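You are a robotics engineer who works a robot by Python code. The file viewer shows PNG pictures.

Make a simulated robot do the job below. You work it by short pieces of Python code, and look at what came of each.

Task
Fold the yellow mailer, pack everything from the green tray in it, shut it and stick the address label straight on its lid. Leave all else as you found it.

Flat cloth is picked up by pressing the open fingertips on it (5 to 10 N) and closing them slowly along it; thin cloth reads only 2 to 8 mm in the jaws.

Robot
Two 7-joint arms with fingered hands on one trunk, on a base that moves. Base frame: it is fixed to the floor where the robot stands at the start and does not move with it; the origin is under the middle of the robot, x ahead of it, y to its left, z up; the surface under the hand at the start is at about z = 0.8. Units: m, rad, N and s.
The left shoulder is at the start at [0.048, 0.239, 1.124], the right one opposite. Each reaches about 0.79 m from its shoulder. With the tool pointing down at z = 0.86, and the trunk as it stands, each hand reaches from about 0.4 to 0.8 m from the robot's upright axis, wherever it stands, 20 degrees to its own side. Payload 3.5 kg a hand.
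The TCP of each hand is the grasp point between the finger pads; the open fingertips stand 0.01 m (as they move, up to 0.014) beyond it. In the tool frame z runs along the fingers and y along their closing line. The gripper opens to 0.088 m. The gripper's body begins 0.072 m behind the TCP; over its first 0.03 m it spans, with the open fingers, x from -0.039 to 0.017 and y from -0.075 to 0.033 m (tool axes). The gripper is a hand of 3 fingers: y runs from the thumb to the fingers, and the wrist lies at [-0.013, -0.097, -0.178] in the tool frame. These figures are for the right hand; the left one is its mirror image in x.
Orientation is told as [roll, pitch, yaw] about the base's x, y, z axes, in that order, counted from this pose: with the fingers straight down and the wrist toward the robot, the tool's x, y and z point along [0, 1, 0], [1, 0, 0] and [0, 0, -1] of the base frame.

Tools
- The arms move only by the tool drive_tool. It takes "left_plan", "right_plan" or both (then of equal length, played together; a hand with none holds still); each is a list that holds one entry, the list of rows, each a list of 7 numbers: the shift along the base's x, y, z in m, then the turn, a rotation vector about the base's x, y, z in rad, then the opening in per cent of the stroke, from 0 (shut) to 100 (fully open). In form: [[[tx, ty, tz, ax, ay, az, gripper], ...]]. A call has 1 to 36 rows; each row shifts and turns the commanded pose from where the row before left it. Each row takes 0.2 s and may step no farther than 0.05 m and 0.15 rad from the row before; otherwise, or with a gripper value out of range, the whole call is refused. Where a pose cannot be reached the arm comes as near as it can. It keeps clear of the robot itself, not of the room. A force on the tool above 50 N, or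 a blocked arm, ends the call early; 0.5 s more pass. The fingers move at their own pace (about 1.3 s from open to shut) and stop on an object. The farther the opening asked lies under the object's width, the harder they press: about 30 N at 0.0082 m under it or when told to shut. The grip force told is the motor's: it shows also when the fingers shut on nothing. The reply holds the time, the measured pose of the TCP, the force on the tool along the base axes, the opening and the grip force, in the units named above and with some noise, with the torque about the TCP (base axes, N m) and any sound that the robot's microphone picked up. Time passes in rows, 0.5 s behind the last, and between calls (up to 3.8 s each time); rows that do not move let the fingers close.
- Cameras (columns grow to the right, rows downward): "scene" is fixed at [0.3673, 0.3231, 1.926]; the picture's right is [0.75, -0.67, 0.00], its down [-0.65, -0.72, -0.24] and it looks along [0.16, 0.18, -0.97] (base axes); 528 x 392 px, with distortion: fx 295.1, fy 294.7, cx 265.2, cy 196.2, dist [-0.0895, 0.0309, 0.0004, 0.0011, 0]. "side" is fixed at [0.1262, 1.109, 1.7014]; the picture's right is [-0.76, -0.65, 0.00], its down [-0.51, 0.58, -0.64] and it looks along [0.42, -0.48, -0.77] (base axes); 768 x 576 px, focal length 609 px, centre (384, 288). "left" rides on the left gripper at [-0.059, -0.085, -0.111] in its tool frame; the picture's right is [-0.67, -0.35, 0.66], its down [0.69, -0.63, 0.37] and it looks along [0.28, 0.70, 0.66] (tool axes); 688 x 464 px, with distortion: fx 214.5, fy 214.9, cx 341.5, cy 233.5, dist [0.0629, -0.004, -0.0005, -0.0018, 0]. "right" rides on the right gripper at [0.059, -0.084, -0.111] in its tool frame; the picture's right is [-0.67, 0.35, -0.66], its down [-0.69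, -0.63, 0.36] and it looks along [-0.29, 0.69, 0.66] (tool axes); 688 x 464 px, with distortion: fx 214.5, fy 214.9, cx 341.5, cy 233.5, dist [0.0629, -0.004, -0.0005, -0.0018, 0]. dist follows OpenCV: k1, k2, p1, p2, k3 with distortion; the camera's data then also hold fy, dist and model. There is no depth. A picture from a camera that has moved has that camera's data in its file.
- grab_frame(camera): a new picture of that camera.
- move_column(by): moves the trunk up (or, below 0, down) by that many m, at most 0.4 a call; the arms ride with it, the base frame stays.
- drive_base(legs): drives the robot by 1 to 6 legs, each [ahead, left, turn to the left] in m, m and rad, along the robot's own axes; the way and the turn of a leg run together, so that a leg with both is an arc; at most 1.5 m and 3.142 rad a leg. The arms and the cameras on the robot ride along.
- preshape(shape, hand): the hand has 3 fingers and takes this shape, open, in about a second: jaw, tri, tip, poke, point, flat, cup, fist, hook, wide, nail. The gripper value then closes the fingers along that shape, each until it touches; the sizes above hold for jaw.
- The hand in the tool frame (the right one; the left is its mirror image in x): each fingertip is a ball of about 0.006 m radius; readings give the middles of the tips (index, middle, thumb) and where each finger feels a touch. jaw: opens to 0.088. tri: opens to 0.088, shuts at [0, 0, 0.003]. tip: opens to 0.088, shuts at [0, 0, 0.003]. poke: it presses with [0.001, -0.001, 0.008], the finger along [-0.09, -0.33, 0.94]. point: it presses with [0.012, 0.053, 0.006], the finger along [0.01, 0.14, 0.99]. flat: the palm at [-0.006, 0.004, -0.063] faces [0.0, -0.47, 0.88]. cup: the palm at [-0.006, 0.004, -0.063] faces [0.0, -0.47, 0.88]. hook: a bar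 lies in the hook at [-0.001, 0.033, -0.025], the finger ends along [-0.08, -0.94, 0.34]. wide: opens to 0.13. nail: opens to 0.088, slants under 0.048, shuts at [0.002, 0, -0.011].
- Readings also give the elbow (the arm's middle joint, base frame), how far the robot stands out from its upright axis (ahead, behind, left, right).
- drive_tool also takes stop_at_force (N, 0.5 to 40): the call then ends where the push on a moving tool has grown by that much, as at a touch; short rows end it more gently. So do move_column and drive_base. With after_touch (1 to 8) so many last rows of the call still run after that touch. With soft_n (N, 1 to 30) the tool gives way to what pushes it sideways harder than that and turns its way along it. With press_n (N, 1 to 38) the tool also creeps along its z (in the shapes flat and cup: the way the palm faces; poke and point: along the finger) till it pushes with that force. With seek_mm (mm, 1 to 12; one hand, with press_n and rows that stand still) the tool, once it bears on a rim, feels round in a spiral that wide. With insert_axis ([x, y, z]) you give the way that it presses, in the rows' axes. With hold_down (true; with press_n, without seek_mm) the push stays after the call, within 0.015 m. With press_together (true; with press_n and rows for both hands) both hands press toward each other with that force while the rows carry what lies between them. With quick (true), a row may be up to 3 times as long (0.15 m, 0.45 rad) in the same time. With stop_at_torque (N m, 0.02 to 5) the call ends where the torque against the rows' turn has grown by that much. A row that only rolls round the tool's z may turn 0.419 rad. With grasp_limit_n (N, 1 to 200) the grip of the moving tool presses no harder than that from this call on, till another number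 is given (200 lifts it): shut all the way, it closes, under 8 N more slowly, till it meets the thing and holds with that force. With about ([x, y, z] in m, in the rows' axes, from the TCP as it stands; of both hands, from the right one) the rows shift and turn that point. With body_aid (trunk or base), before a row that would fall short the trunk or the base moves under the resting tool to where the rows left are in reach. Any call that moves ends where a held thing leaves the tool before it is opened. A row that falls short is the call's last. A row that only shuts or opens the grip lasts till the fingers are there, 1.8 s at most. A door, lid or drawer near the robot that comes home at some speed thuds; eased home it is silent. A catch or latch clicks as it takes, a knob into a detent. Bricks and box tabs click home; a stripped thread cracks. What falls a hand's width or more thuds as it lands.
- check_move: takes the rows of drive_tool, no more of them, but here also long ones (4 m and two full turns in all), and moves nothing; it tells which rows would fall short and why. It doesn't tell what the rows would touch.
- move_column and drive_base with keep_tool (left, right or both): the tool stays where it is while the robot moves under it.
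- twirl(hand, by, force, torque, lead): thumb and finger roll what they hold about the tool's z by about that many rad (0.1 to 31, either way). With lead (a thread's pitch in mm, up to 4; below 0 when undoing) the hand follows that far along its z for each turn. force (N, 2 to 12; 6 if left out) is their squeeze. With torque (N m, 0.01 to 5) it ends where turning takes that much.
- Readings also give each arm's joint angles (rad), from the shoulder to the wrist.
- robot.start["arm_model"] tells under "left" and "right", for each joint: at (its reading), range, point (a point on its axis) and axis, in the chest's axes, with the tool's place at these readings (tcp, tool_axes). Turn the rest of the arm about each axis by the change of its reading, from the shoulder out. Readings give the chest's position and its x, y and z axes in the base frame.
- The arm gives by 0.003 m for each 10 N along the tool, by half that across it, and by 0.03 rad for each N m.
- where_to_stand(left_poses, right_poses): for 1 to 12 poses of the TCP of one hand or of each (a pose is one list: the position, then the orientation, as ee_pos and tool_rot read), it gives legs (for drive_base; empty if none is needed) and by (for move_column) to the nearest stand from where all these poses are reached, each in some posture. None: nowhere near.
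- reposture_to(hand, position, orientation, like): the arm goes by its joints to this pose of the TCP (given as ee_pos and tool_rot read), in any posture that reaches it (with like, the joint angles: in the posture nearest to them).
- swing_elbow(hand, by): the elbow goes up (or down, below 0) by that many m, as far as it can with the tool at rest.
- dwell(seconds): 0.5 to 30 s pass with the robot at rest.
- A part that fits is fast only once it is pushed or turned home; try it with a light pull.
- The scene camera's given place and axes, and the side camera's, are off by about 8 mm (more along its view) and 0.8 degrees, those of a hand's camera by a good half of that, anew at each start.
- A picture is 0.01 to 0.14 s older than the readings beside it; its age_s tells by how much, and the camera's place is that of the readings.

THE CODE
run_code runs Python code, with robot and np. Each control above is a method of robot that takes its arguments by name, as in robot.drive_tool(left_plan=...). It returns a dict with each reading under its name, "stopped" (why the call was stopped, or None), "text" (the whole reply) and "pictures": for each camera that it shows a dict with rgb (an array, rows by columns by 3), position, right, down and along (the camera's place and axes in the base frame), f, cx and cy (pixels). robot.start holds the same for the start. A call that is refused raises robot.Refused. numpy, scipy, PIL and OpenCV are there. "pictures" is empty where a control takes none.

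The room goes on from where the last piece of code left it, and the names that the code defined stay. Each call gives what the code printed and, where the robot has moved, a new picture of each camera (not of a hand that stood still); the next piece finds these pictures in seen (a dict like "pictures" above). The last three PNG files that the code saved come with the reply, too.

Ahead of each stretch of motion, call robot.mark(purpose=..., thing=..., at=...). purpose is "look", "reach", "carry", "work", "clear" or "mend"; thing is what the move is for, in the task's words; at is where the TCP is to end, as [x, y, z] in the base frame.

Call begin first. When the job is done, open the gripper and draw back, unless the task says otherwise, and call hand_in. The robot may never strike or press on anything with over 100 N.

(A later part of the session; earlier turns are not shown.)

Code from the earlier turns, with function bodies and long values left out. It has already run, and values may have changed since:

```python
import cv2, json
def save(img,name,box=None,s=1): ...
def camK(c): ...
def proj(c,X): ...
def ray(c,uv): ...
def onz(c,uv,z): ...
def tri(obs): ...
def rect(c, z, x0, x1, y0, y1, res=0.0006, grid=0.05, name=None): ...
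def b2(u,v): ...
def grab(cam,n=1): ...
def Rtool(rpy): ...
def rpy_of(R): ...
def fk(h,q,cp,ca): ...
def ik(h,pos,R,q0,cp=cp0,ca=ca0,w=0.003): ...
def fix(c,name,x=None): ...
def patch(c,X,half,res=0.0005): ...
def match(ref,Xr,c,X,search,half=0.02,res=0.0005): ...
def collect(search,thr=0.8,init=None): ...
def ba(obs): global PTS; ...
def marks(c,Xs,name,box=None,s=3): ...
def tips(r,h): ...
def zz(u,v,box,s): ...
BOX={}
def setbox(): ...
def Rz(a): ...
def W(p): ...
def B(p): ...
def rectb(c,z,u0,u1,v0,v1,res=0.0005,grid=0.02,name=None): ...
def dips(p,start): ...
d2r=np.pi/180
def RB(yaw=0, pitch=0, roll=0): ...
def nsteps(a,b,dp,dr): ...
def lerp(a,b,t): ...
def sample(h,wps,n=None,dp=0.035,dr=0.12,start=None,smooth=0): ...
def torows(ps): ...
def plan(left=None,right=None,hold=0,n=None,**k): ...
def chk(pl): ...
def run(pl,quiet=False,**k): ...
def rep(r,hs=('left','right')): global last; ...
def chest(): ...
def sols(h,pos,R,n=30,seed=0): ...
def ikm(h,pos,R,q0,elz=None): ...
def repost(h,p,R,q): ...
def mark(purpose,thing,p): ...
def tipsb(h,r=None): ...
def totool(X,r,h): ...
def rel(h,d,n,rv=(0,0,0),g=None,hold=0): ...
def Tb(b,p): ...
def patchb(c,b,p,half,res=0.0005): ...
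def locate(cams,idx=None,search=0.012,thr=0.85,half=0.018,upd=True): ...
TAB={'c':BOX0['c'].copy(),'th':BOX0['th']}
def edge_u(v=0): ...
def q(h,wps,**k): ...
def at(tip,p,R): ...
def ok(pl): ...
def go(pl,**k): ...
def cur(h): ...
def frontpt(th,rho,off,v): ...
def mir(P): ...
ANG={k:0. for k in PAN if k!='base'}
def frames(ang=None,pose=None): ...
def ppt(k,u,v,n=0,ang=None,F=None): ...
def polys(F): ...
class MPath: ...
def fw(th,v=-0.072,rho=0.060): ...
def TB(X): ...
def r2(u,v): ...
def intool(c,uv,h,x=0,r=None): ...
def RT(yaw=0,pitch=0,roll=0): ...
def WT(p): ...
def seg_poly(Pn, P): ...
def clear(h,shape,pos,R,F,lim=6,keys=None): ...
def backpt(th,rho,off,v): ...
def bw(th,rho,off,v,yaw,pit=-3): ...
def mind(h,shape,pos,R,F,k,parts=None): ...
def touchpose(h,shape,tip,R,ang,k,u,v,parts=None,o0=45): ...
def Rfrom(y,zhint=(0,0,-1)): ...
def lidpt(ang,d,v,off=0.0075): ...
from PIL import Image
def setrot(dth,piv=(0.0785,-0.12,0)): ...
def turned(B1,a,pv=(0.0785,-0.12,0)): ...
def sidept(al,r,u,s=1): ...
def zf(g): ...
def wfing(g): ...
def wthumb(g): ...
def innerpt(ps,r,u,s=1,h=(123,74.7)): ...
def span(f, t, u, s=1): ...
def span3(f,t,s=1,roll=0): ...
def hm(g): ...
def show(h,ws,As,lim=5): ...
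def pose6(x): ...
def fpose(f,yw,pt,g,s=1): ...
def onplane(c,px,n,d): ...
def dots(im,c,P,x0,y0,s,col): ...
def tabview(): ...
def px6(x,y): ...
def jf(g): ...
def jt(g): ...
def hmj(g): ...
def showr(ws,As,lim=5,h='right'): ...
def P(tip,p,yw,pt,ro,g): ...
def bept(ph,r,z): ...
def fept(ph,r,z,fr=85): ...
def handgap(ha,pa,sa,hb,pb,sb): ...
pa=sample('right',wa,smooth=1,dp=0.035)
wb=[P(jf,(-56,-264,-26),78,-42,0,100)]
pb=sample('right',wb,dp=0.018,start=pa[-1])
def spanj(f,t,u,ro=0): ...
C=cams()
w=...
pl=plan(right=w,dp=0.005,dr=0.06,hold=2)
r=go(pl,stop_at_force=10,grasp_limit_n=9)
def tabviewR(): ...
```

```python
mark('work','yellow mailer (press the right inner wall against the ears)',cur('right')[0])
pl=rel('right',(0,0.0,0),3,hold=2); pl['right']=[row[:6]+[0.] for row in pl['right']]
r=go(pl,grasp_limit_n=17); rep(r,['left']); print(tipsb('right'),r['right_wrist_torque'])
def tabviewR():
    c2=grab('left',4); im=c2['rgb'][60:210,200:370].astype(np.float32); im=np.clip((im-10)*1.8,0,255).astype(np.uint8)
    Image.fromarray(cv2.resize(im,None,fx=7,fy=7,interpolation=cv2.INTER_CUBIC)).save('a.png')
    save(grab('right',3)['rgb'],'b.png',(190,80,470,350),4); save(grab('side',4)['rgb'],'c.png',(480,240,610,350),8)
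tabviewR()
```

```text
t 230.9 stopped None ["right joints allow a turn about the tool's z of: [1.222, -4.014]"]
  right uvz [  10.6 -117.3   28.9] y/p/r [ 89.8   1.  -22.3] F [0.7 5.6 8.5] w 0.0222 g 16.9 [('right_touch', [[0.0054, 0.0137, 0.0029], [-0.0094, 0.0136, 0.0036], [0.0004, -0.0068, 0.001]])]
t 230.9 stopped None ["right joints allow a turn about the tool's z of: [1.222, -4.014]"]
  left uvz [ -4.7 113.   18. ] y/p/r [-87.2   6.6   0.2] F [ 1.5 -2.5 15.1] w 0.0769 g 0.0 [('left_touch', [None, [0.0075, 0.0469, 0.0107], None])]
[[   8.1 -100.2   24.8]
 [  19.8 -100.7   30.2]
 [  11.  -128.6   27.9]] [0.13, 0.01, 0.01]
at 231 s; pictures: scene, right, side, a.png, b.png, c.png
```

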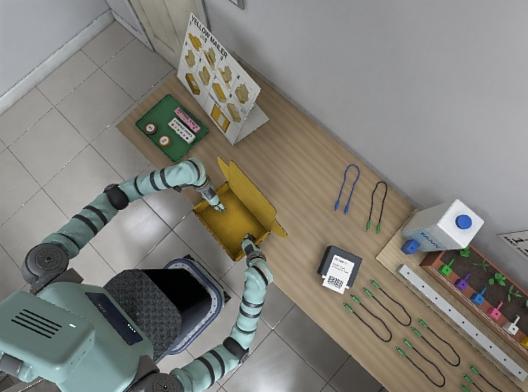

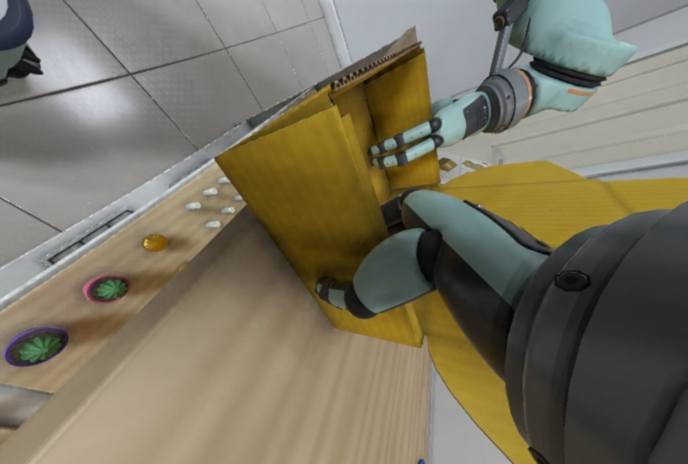

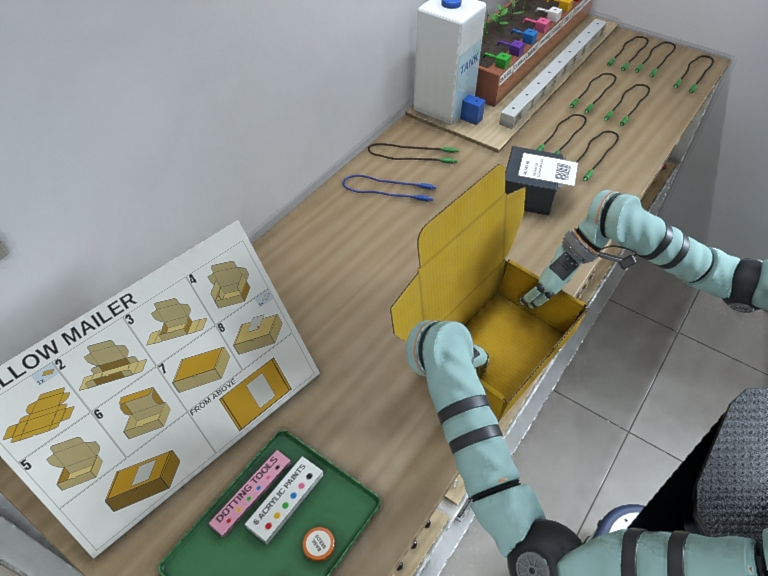

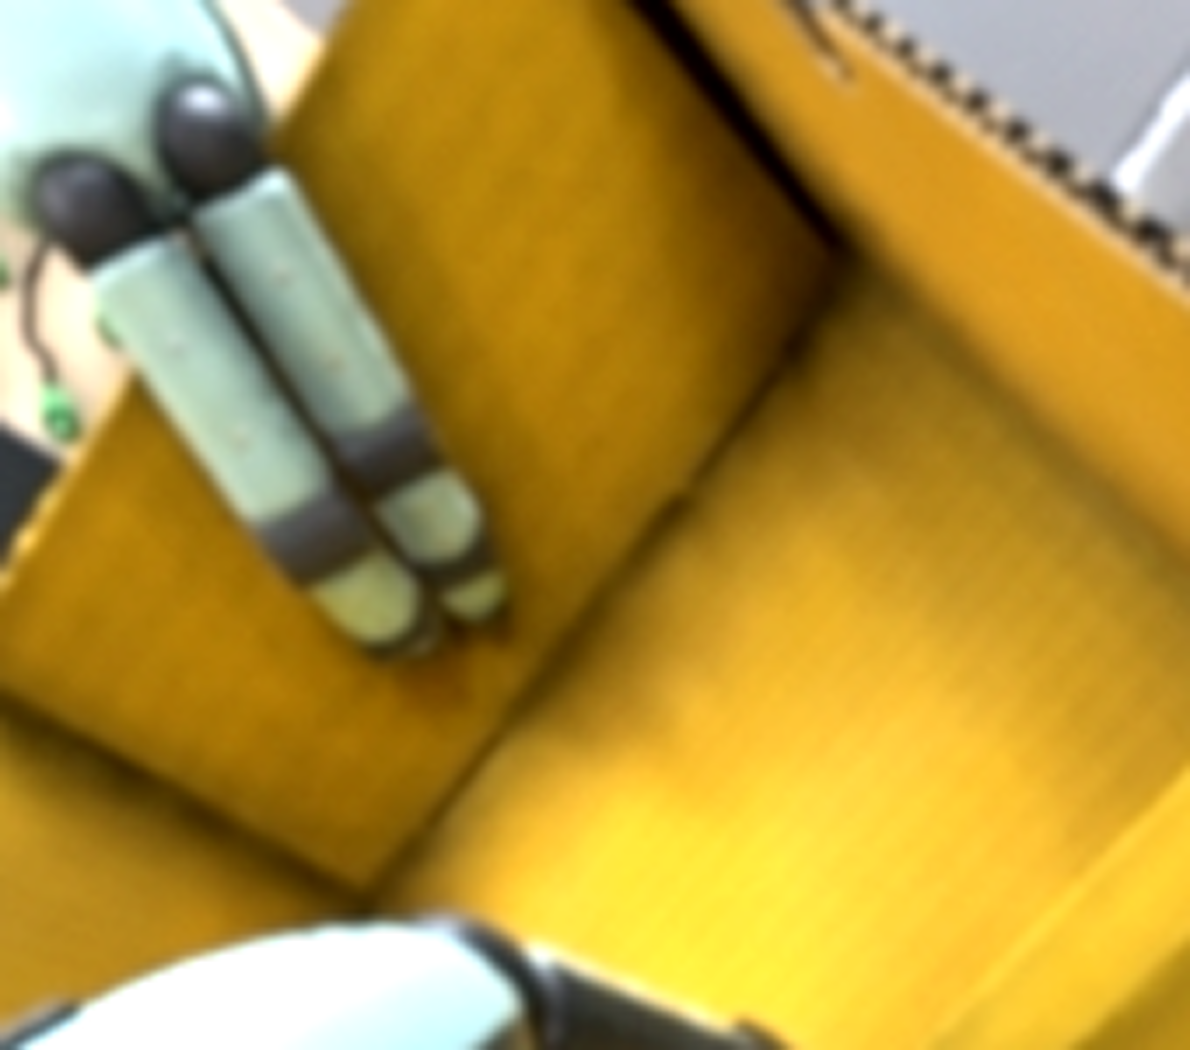

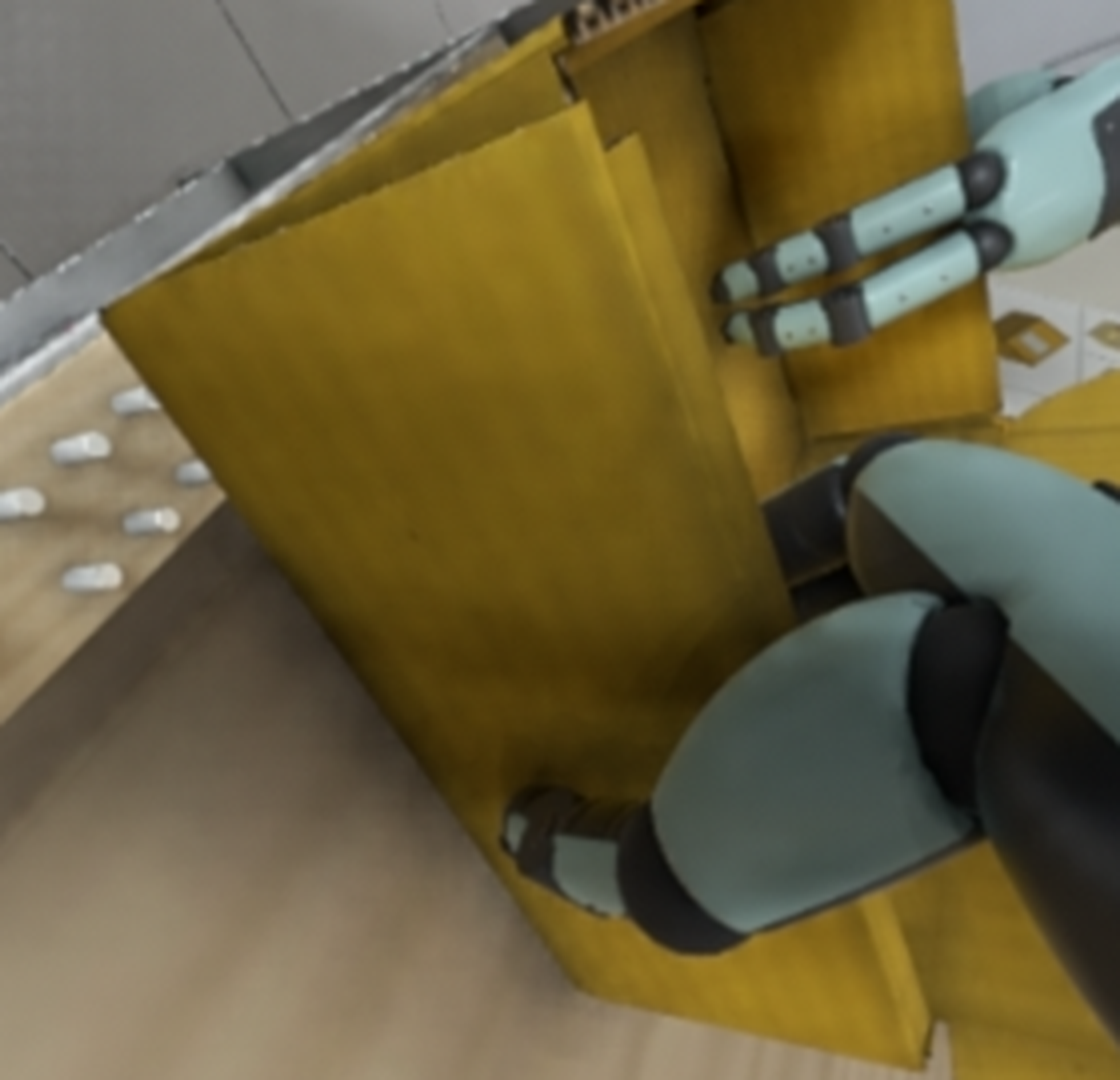

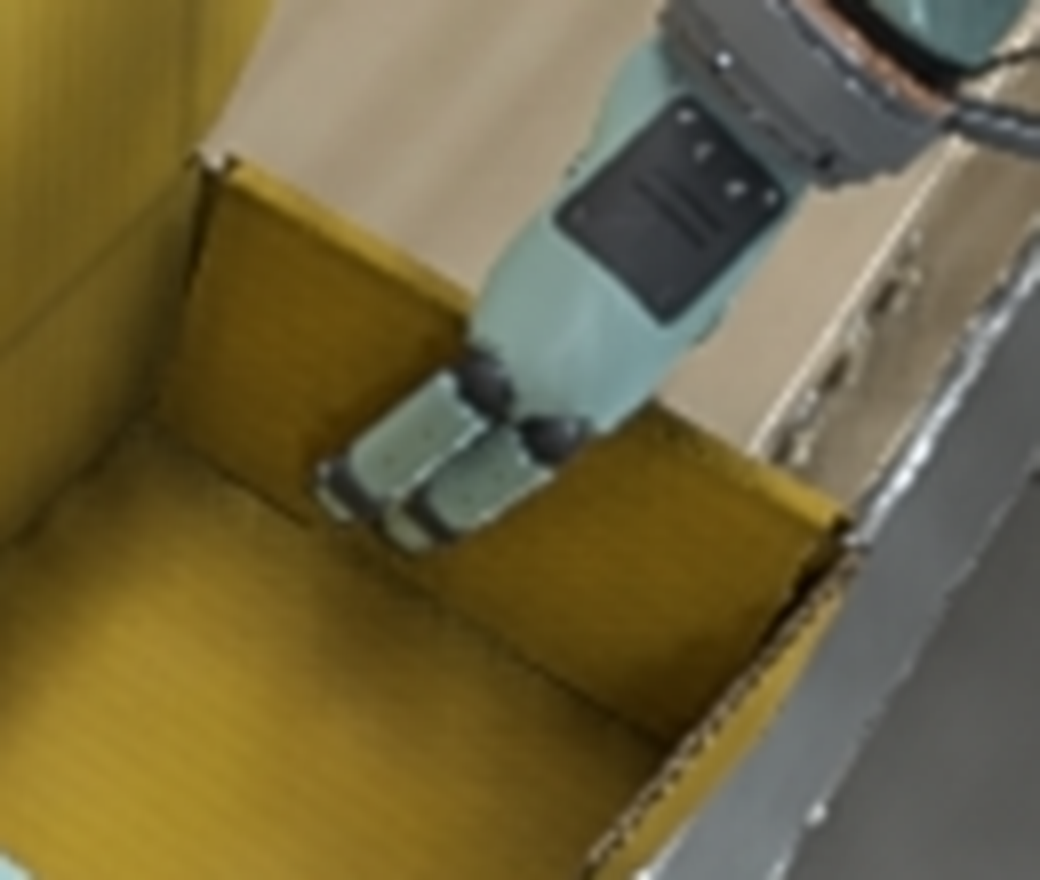

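```python
pl=rel('right',(0,0.001,0.004),3,hold=2)
r=go(pl,grasp_limit_n=27); rep(r,['left']); print(tipsb('right'),r['right_wrist_torque'])
tabviewR()
```

```text
t 232.4 stopped None ["right joints allow a turn about the tool's z of: [1.222, -4.014]"]
  right uvz [  11.5 -118.7   27.2] y/p/r [ 90.1   1.3 -22.2] F [-1.8 -1.2 -0.5] w 0.0117 g 26.8 [('right_touch', [[0.003, 0.0061, 0.0025], [-0.0093, 0.0058, 0.0009], [0.0001, -0.0035, 0.0013]])]
t 232.4 stopped None ["right joints allow a turn about the tool's z of: [1.222, -4.014]"]
  left uvz [ -4.6 113.   18.2] y/p/r [-87.2   6.8   0.2] F [ 1.8 -0.7 13. ] w 0.0767 g 0.0 [('left_touch', [None, [0.0075, 0.0445, 0.0103], [-0.0077, -0.0206, -0.0537]])]
[[   9.4 -110.3   24.4]
 [  20.9 -108.5   29.4]
 [  12.1 -125.1   26.5]] [-0.01, 0.06, 0.07]
at 232 s; pictures: scene, right, side, a.png, b.png, c.png
```

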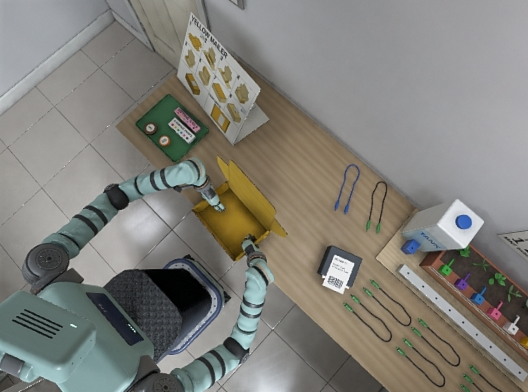

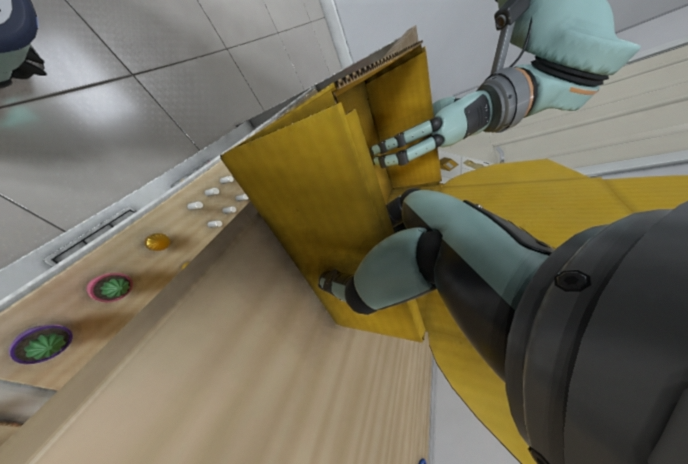

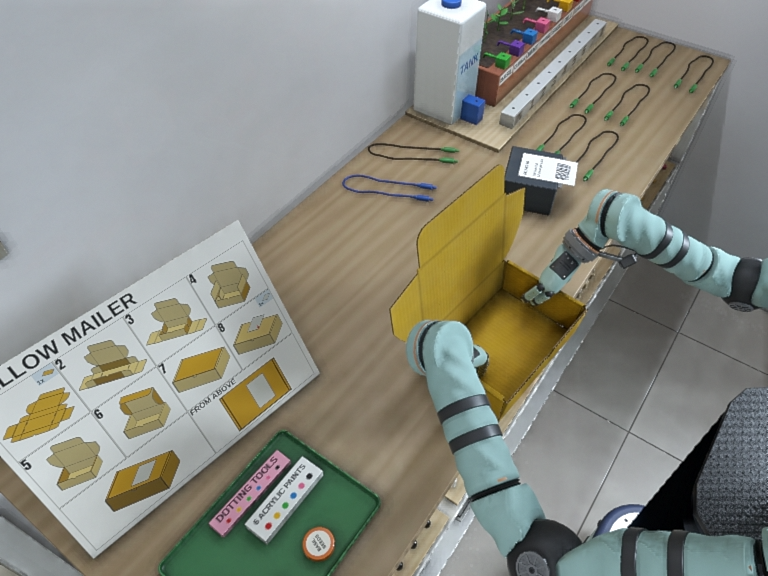

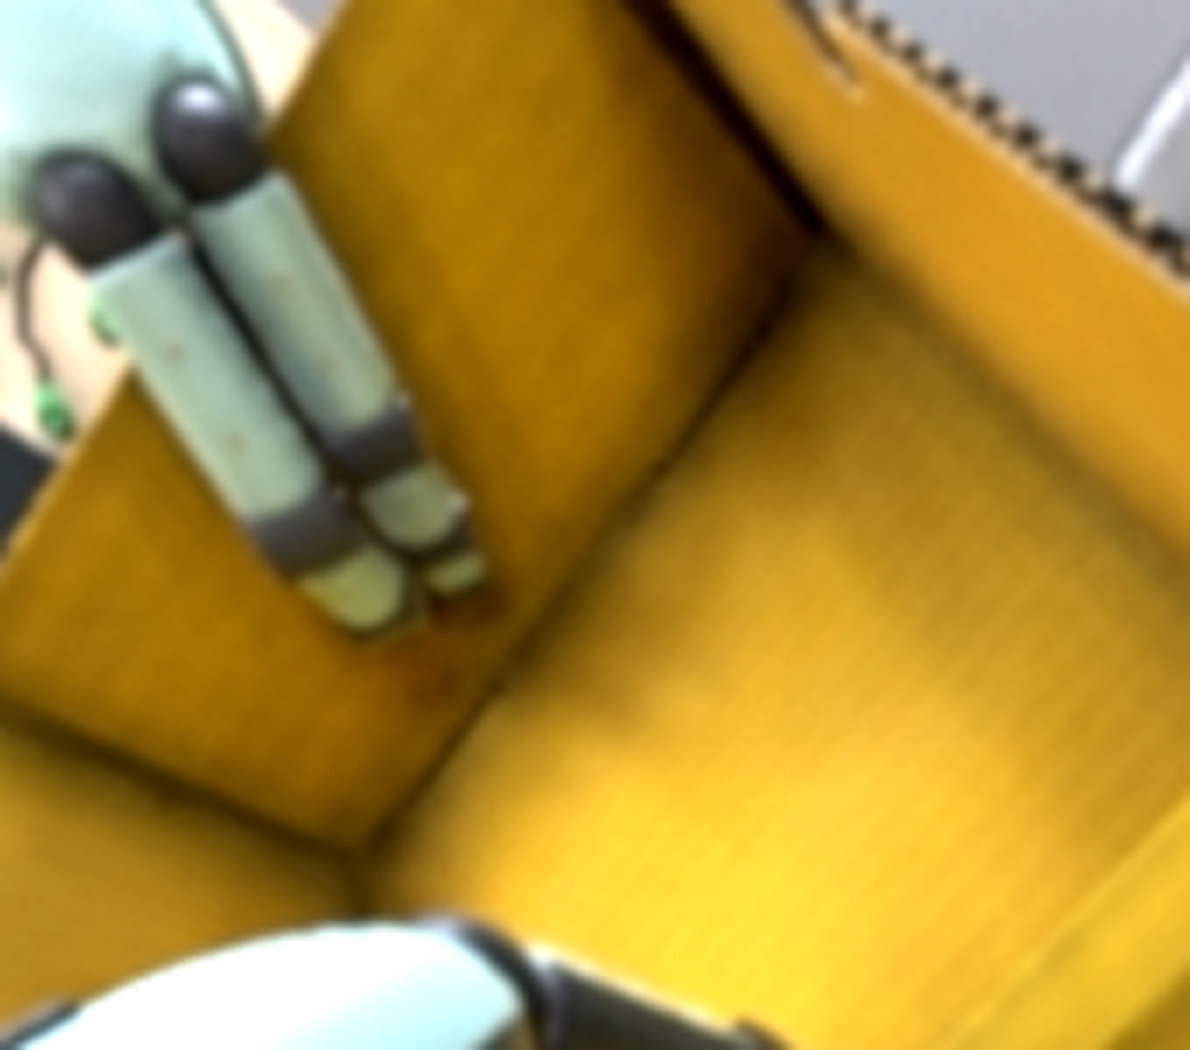

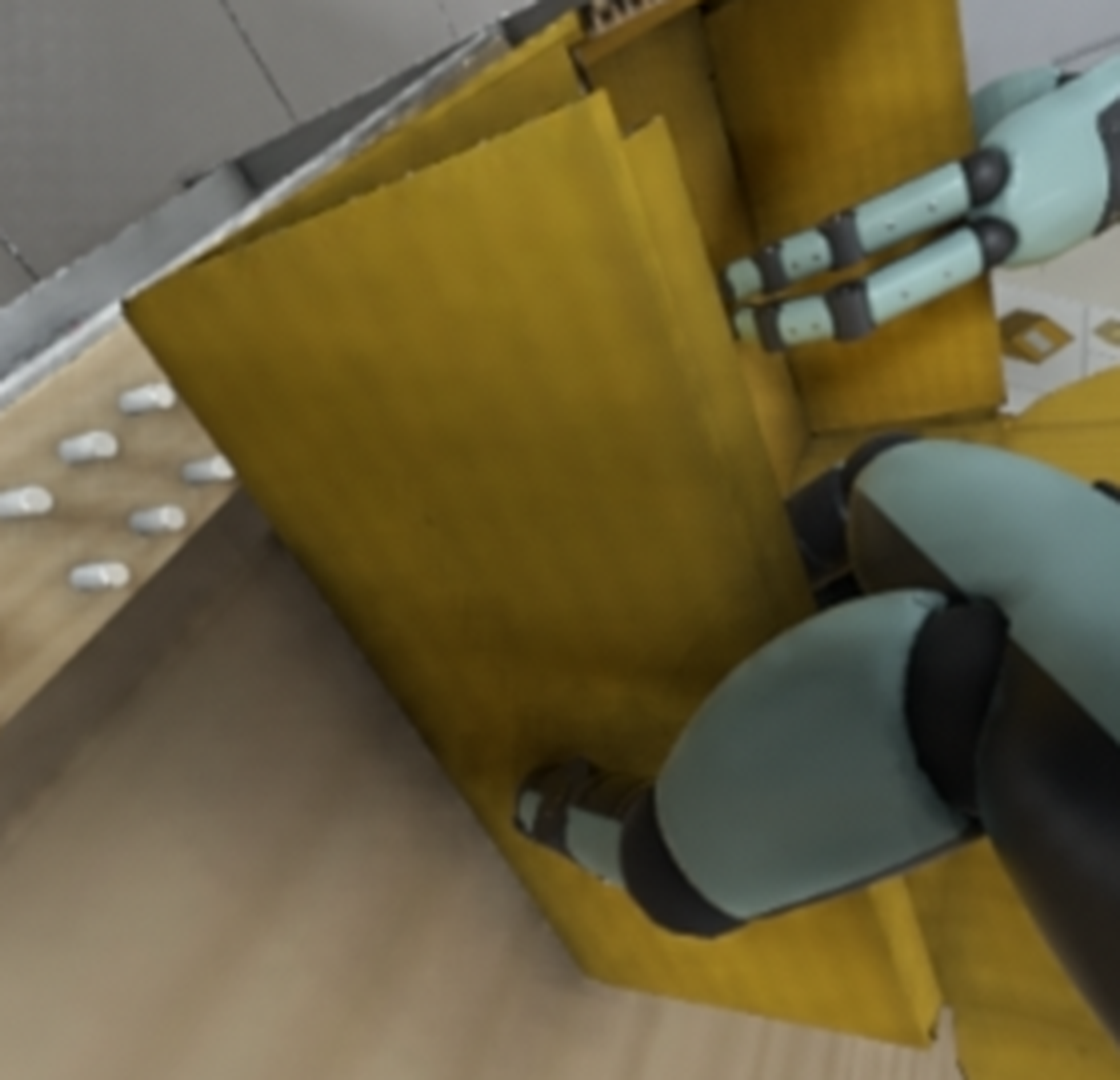

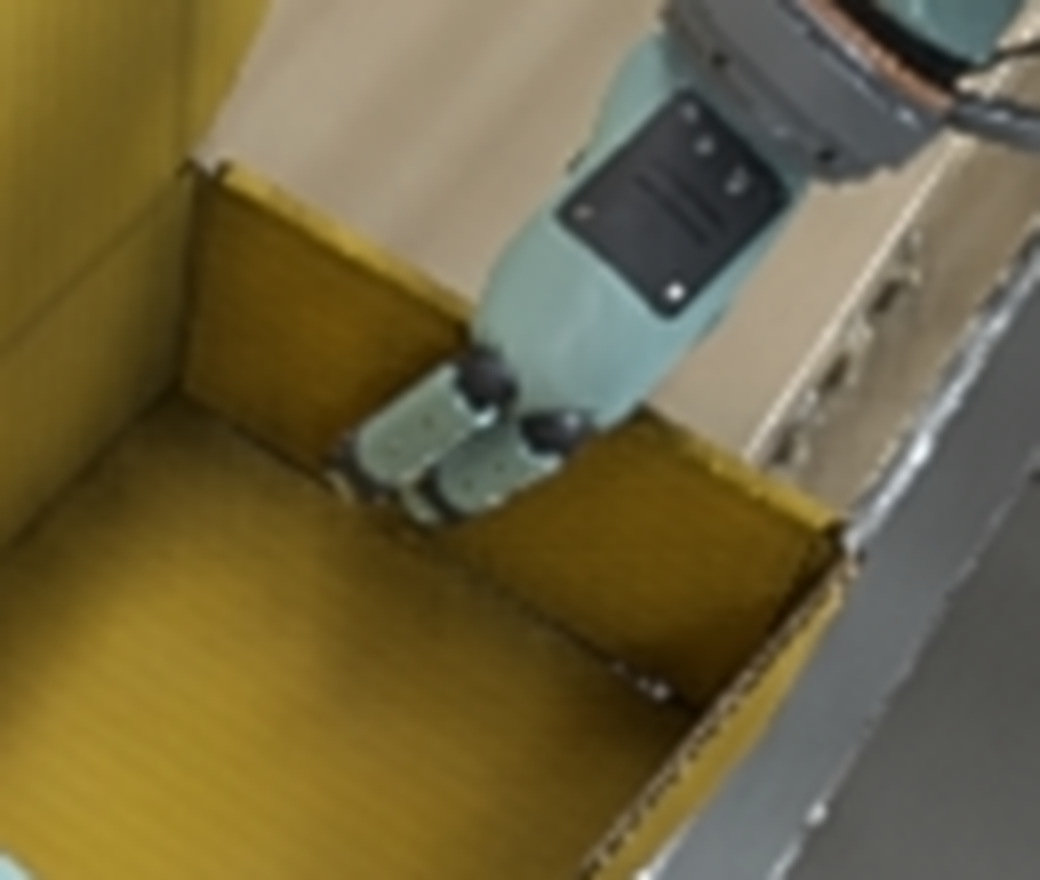

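```python
mark('work','yellow mailer (press the right wall top down until the tabs click)',cur('right')[0]-[0,0,0.012])
pl=rel('right',(0,0,-0.005),5,(0,-12,0)); pl['right']+=rel('right',(0,0,-0.008),4,hold=1)['right']
r=go(pl,stop_at_force=28,grasp_limit_n=9); rep(r,['left']); print(tipsb('right'),r['right_wrist_torque'])
tabviewR()
```

```text
t 234.8 stopped None ["right joints allow a turn about the tool's z of: [0.873, -4.887]", 'heard: click, click']
  right uvz [  10.8 -117.3   22.8] y/p/r [ 89.6   1.1 -33.7] F [-0.1 -0.  16.4] w 0.0122 g 9.2 [('right_touch', [[0.0049, 0.0048, 0.0037], [-0.0105, 0.0049, -0.0002], [-0.002, -0.0044, 0.0015]])]
t 234.8 stopped None ["right joints allow a turn about the tool's z of: [0.873, -4.887]", 'heard: click, click']
  left uvz [ -5.  114.1  18.6] y/p/r [-87.2   6.6   0.2] F [ 1.7  1.5 14.7] w 0.0778 g 0.0 [('left_touch', [None, [0.0081, 0.046, 0.0101], [-0.008, -0.0204, -0.0547]])]
[[   8.2 -108.4   17.2]
 [  19.2 -107.4   28.9]
 [  11.9 -124.6   22.5]] [-0.01, 0.35, -0.08]
at 235 s; pictures: scene, right, side, a.png, b.png, c.png
```

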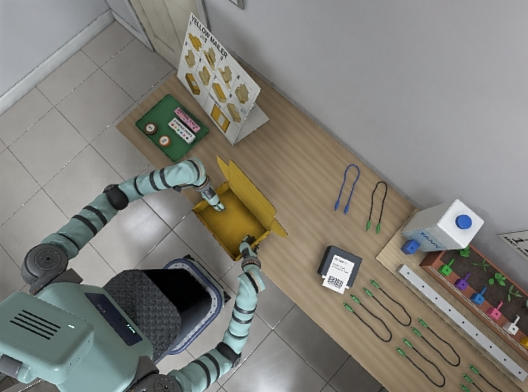

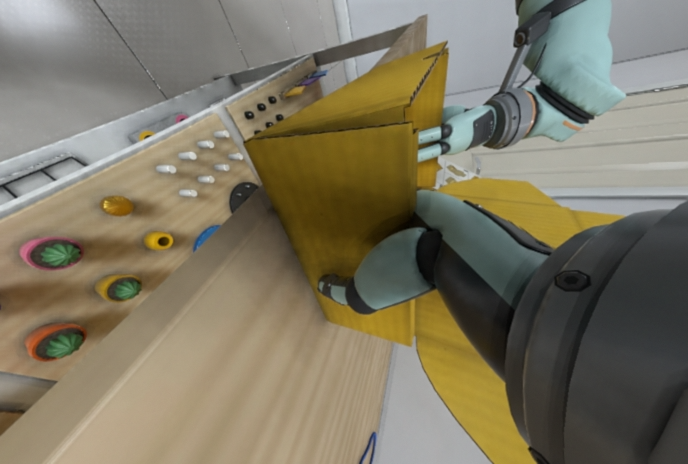

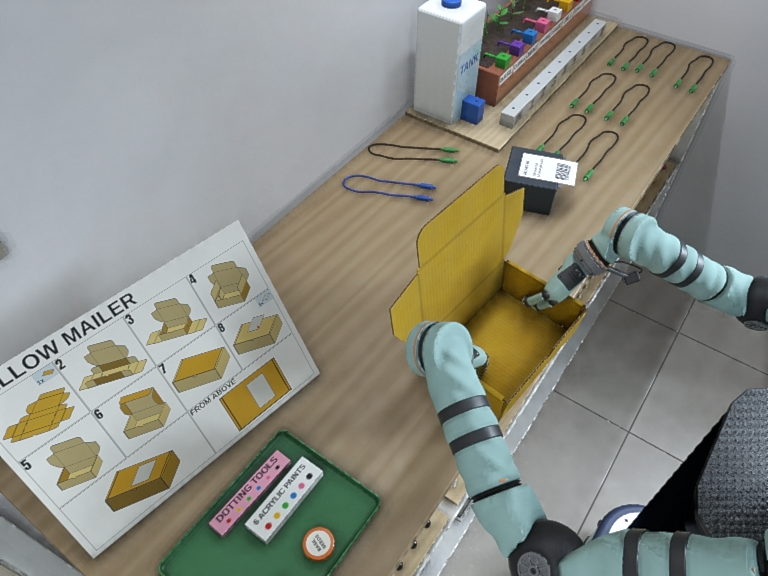

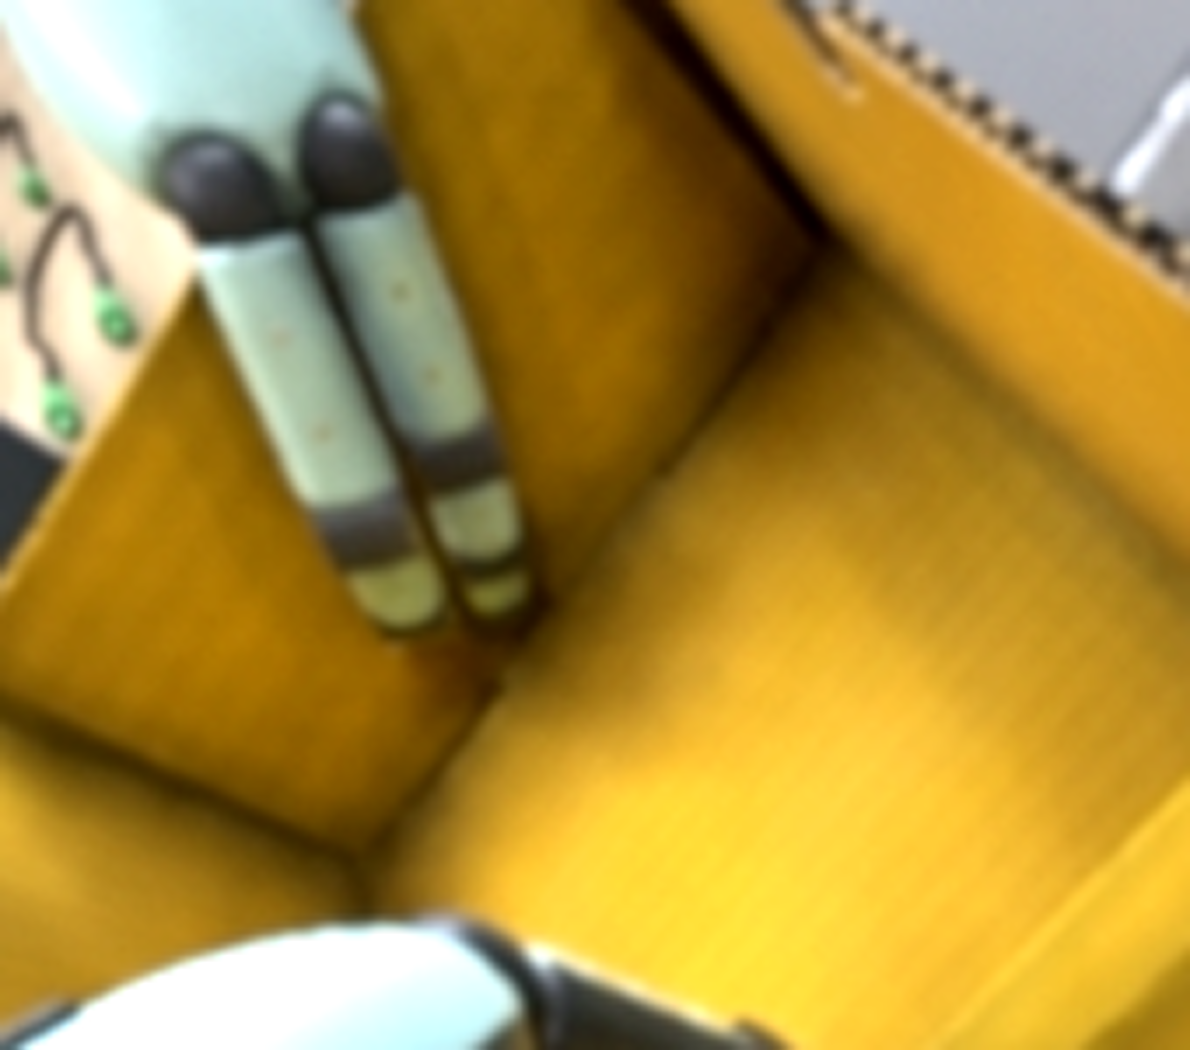

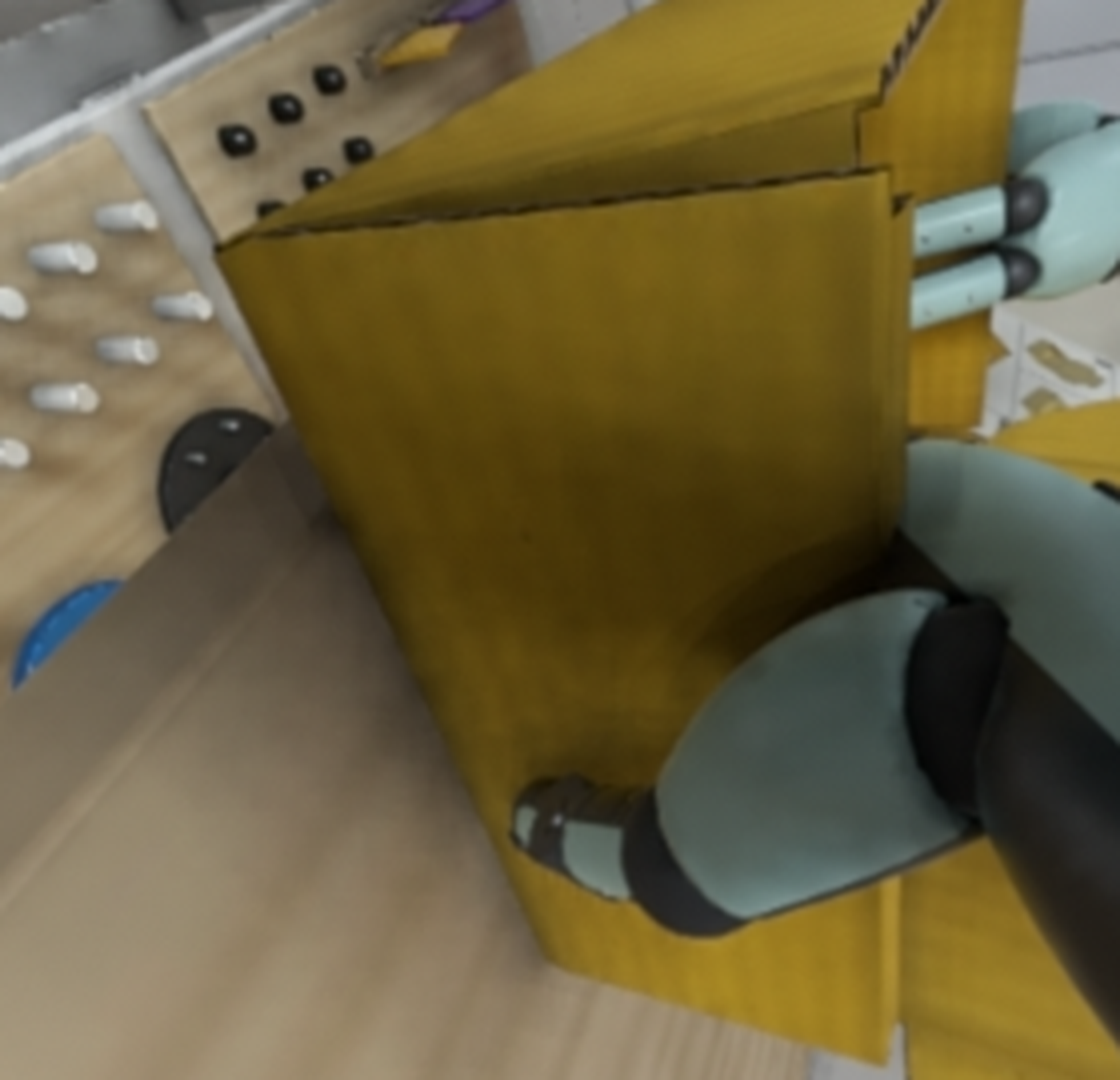

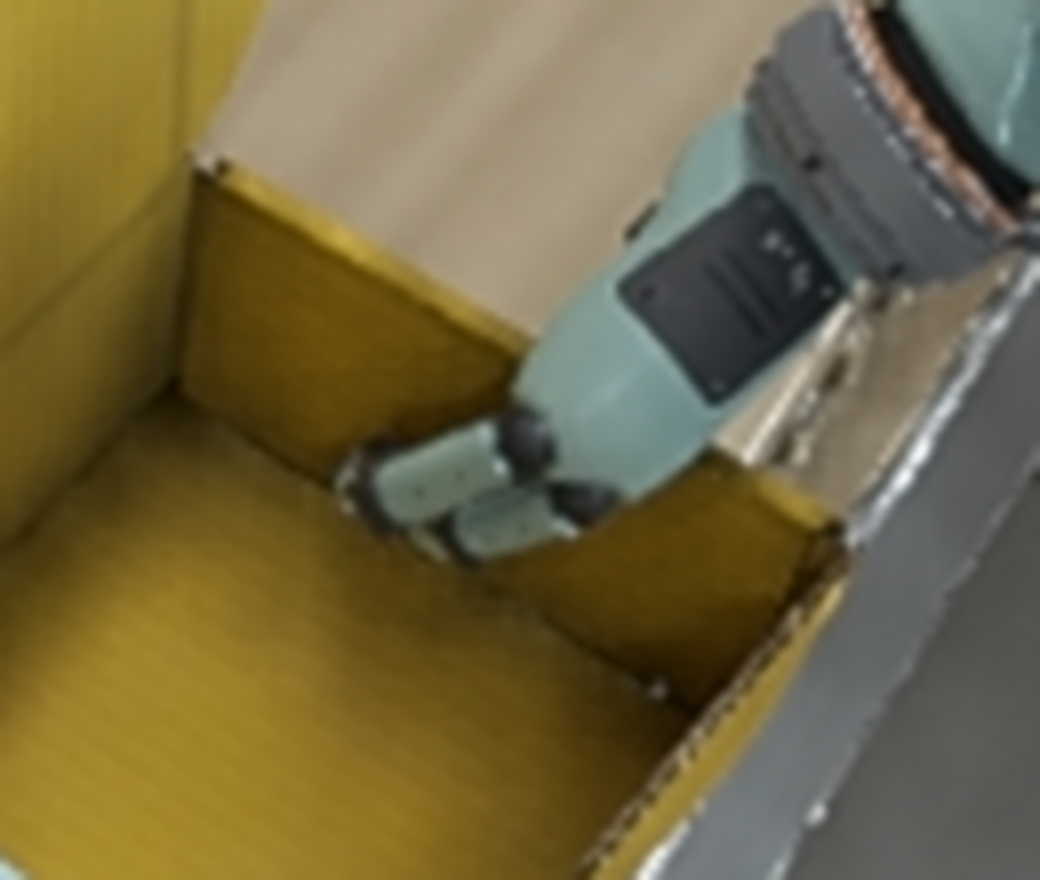

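```python
ANG.update(sR=87,iR=93,oR=90,feR=90,beR=90)
C=cams(n=6); fit(C,['front','back','lid','duL','duR','tuck'],rads=(0.005,0.003,0.002))
print(TB(BOX['c']),(BOX['th']-TAB['th'])/d2r)
save(C[0]['rgb'],'a.png',(150,420,390,576),6); save(C[1]['rgb'],'b.png',(125,85,220,170),13)
a=rect(C[0],0.82,0.32,0.58,0.86,1.16,res=0.0004,grid=0.02); b=rect(C[1],0.82,0.32,0.58,0.86,1.16,res=0.0004,grid=0.02)
Image.fromarray(np.hstack([a,b])).save('c.png')
```

```text
fit n [419, 483, 243, 267] med 0.71 x=372.7(+0.6,±0.1) y=523.7(+2.1,±0.1) th=-0.3(+0.3,±0.0) front=86.7(+0.1,±0.1) back=86.0(+0.7,±0.2) lid=-4.0(-0.2,±0.3) duL=-1.8(-0.5,±0.3) duR=-1.5(-0.2,±0.3) tuck=-1.3(-0.5,±0.3)
[-0.1194 -0.0038  0.    ] -5.706621162627257
at 235 s; pictures: a.png, b.png, c.png
```

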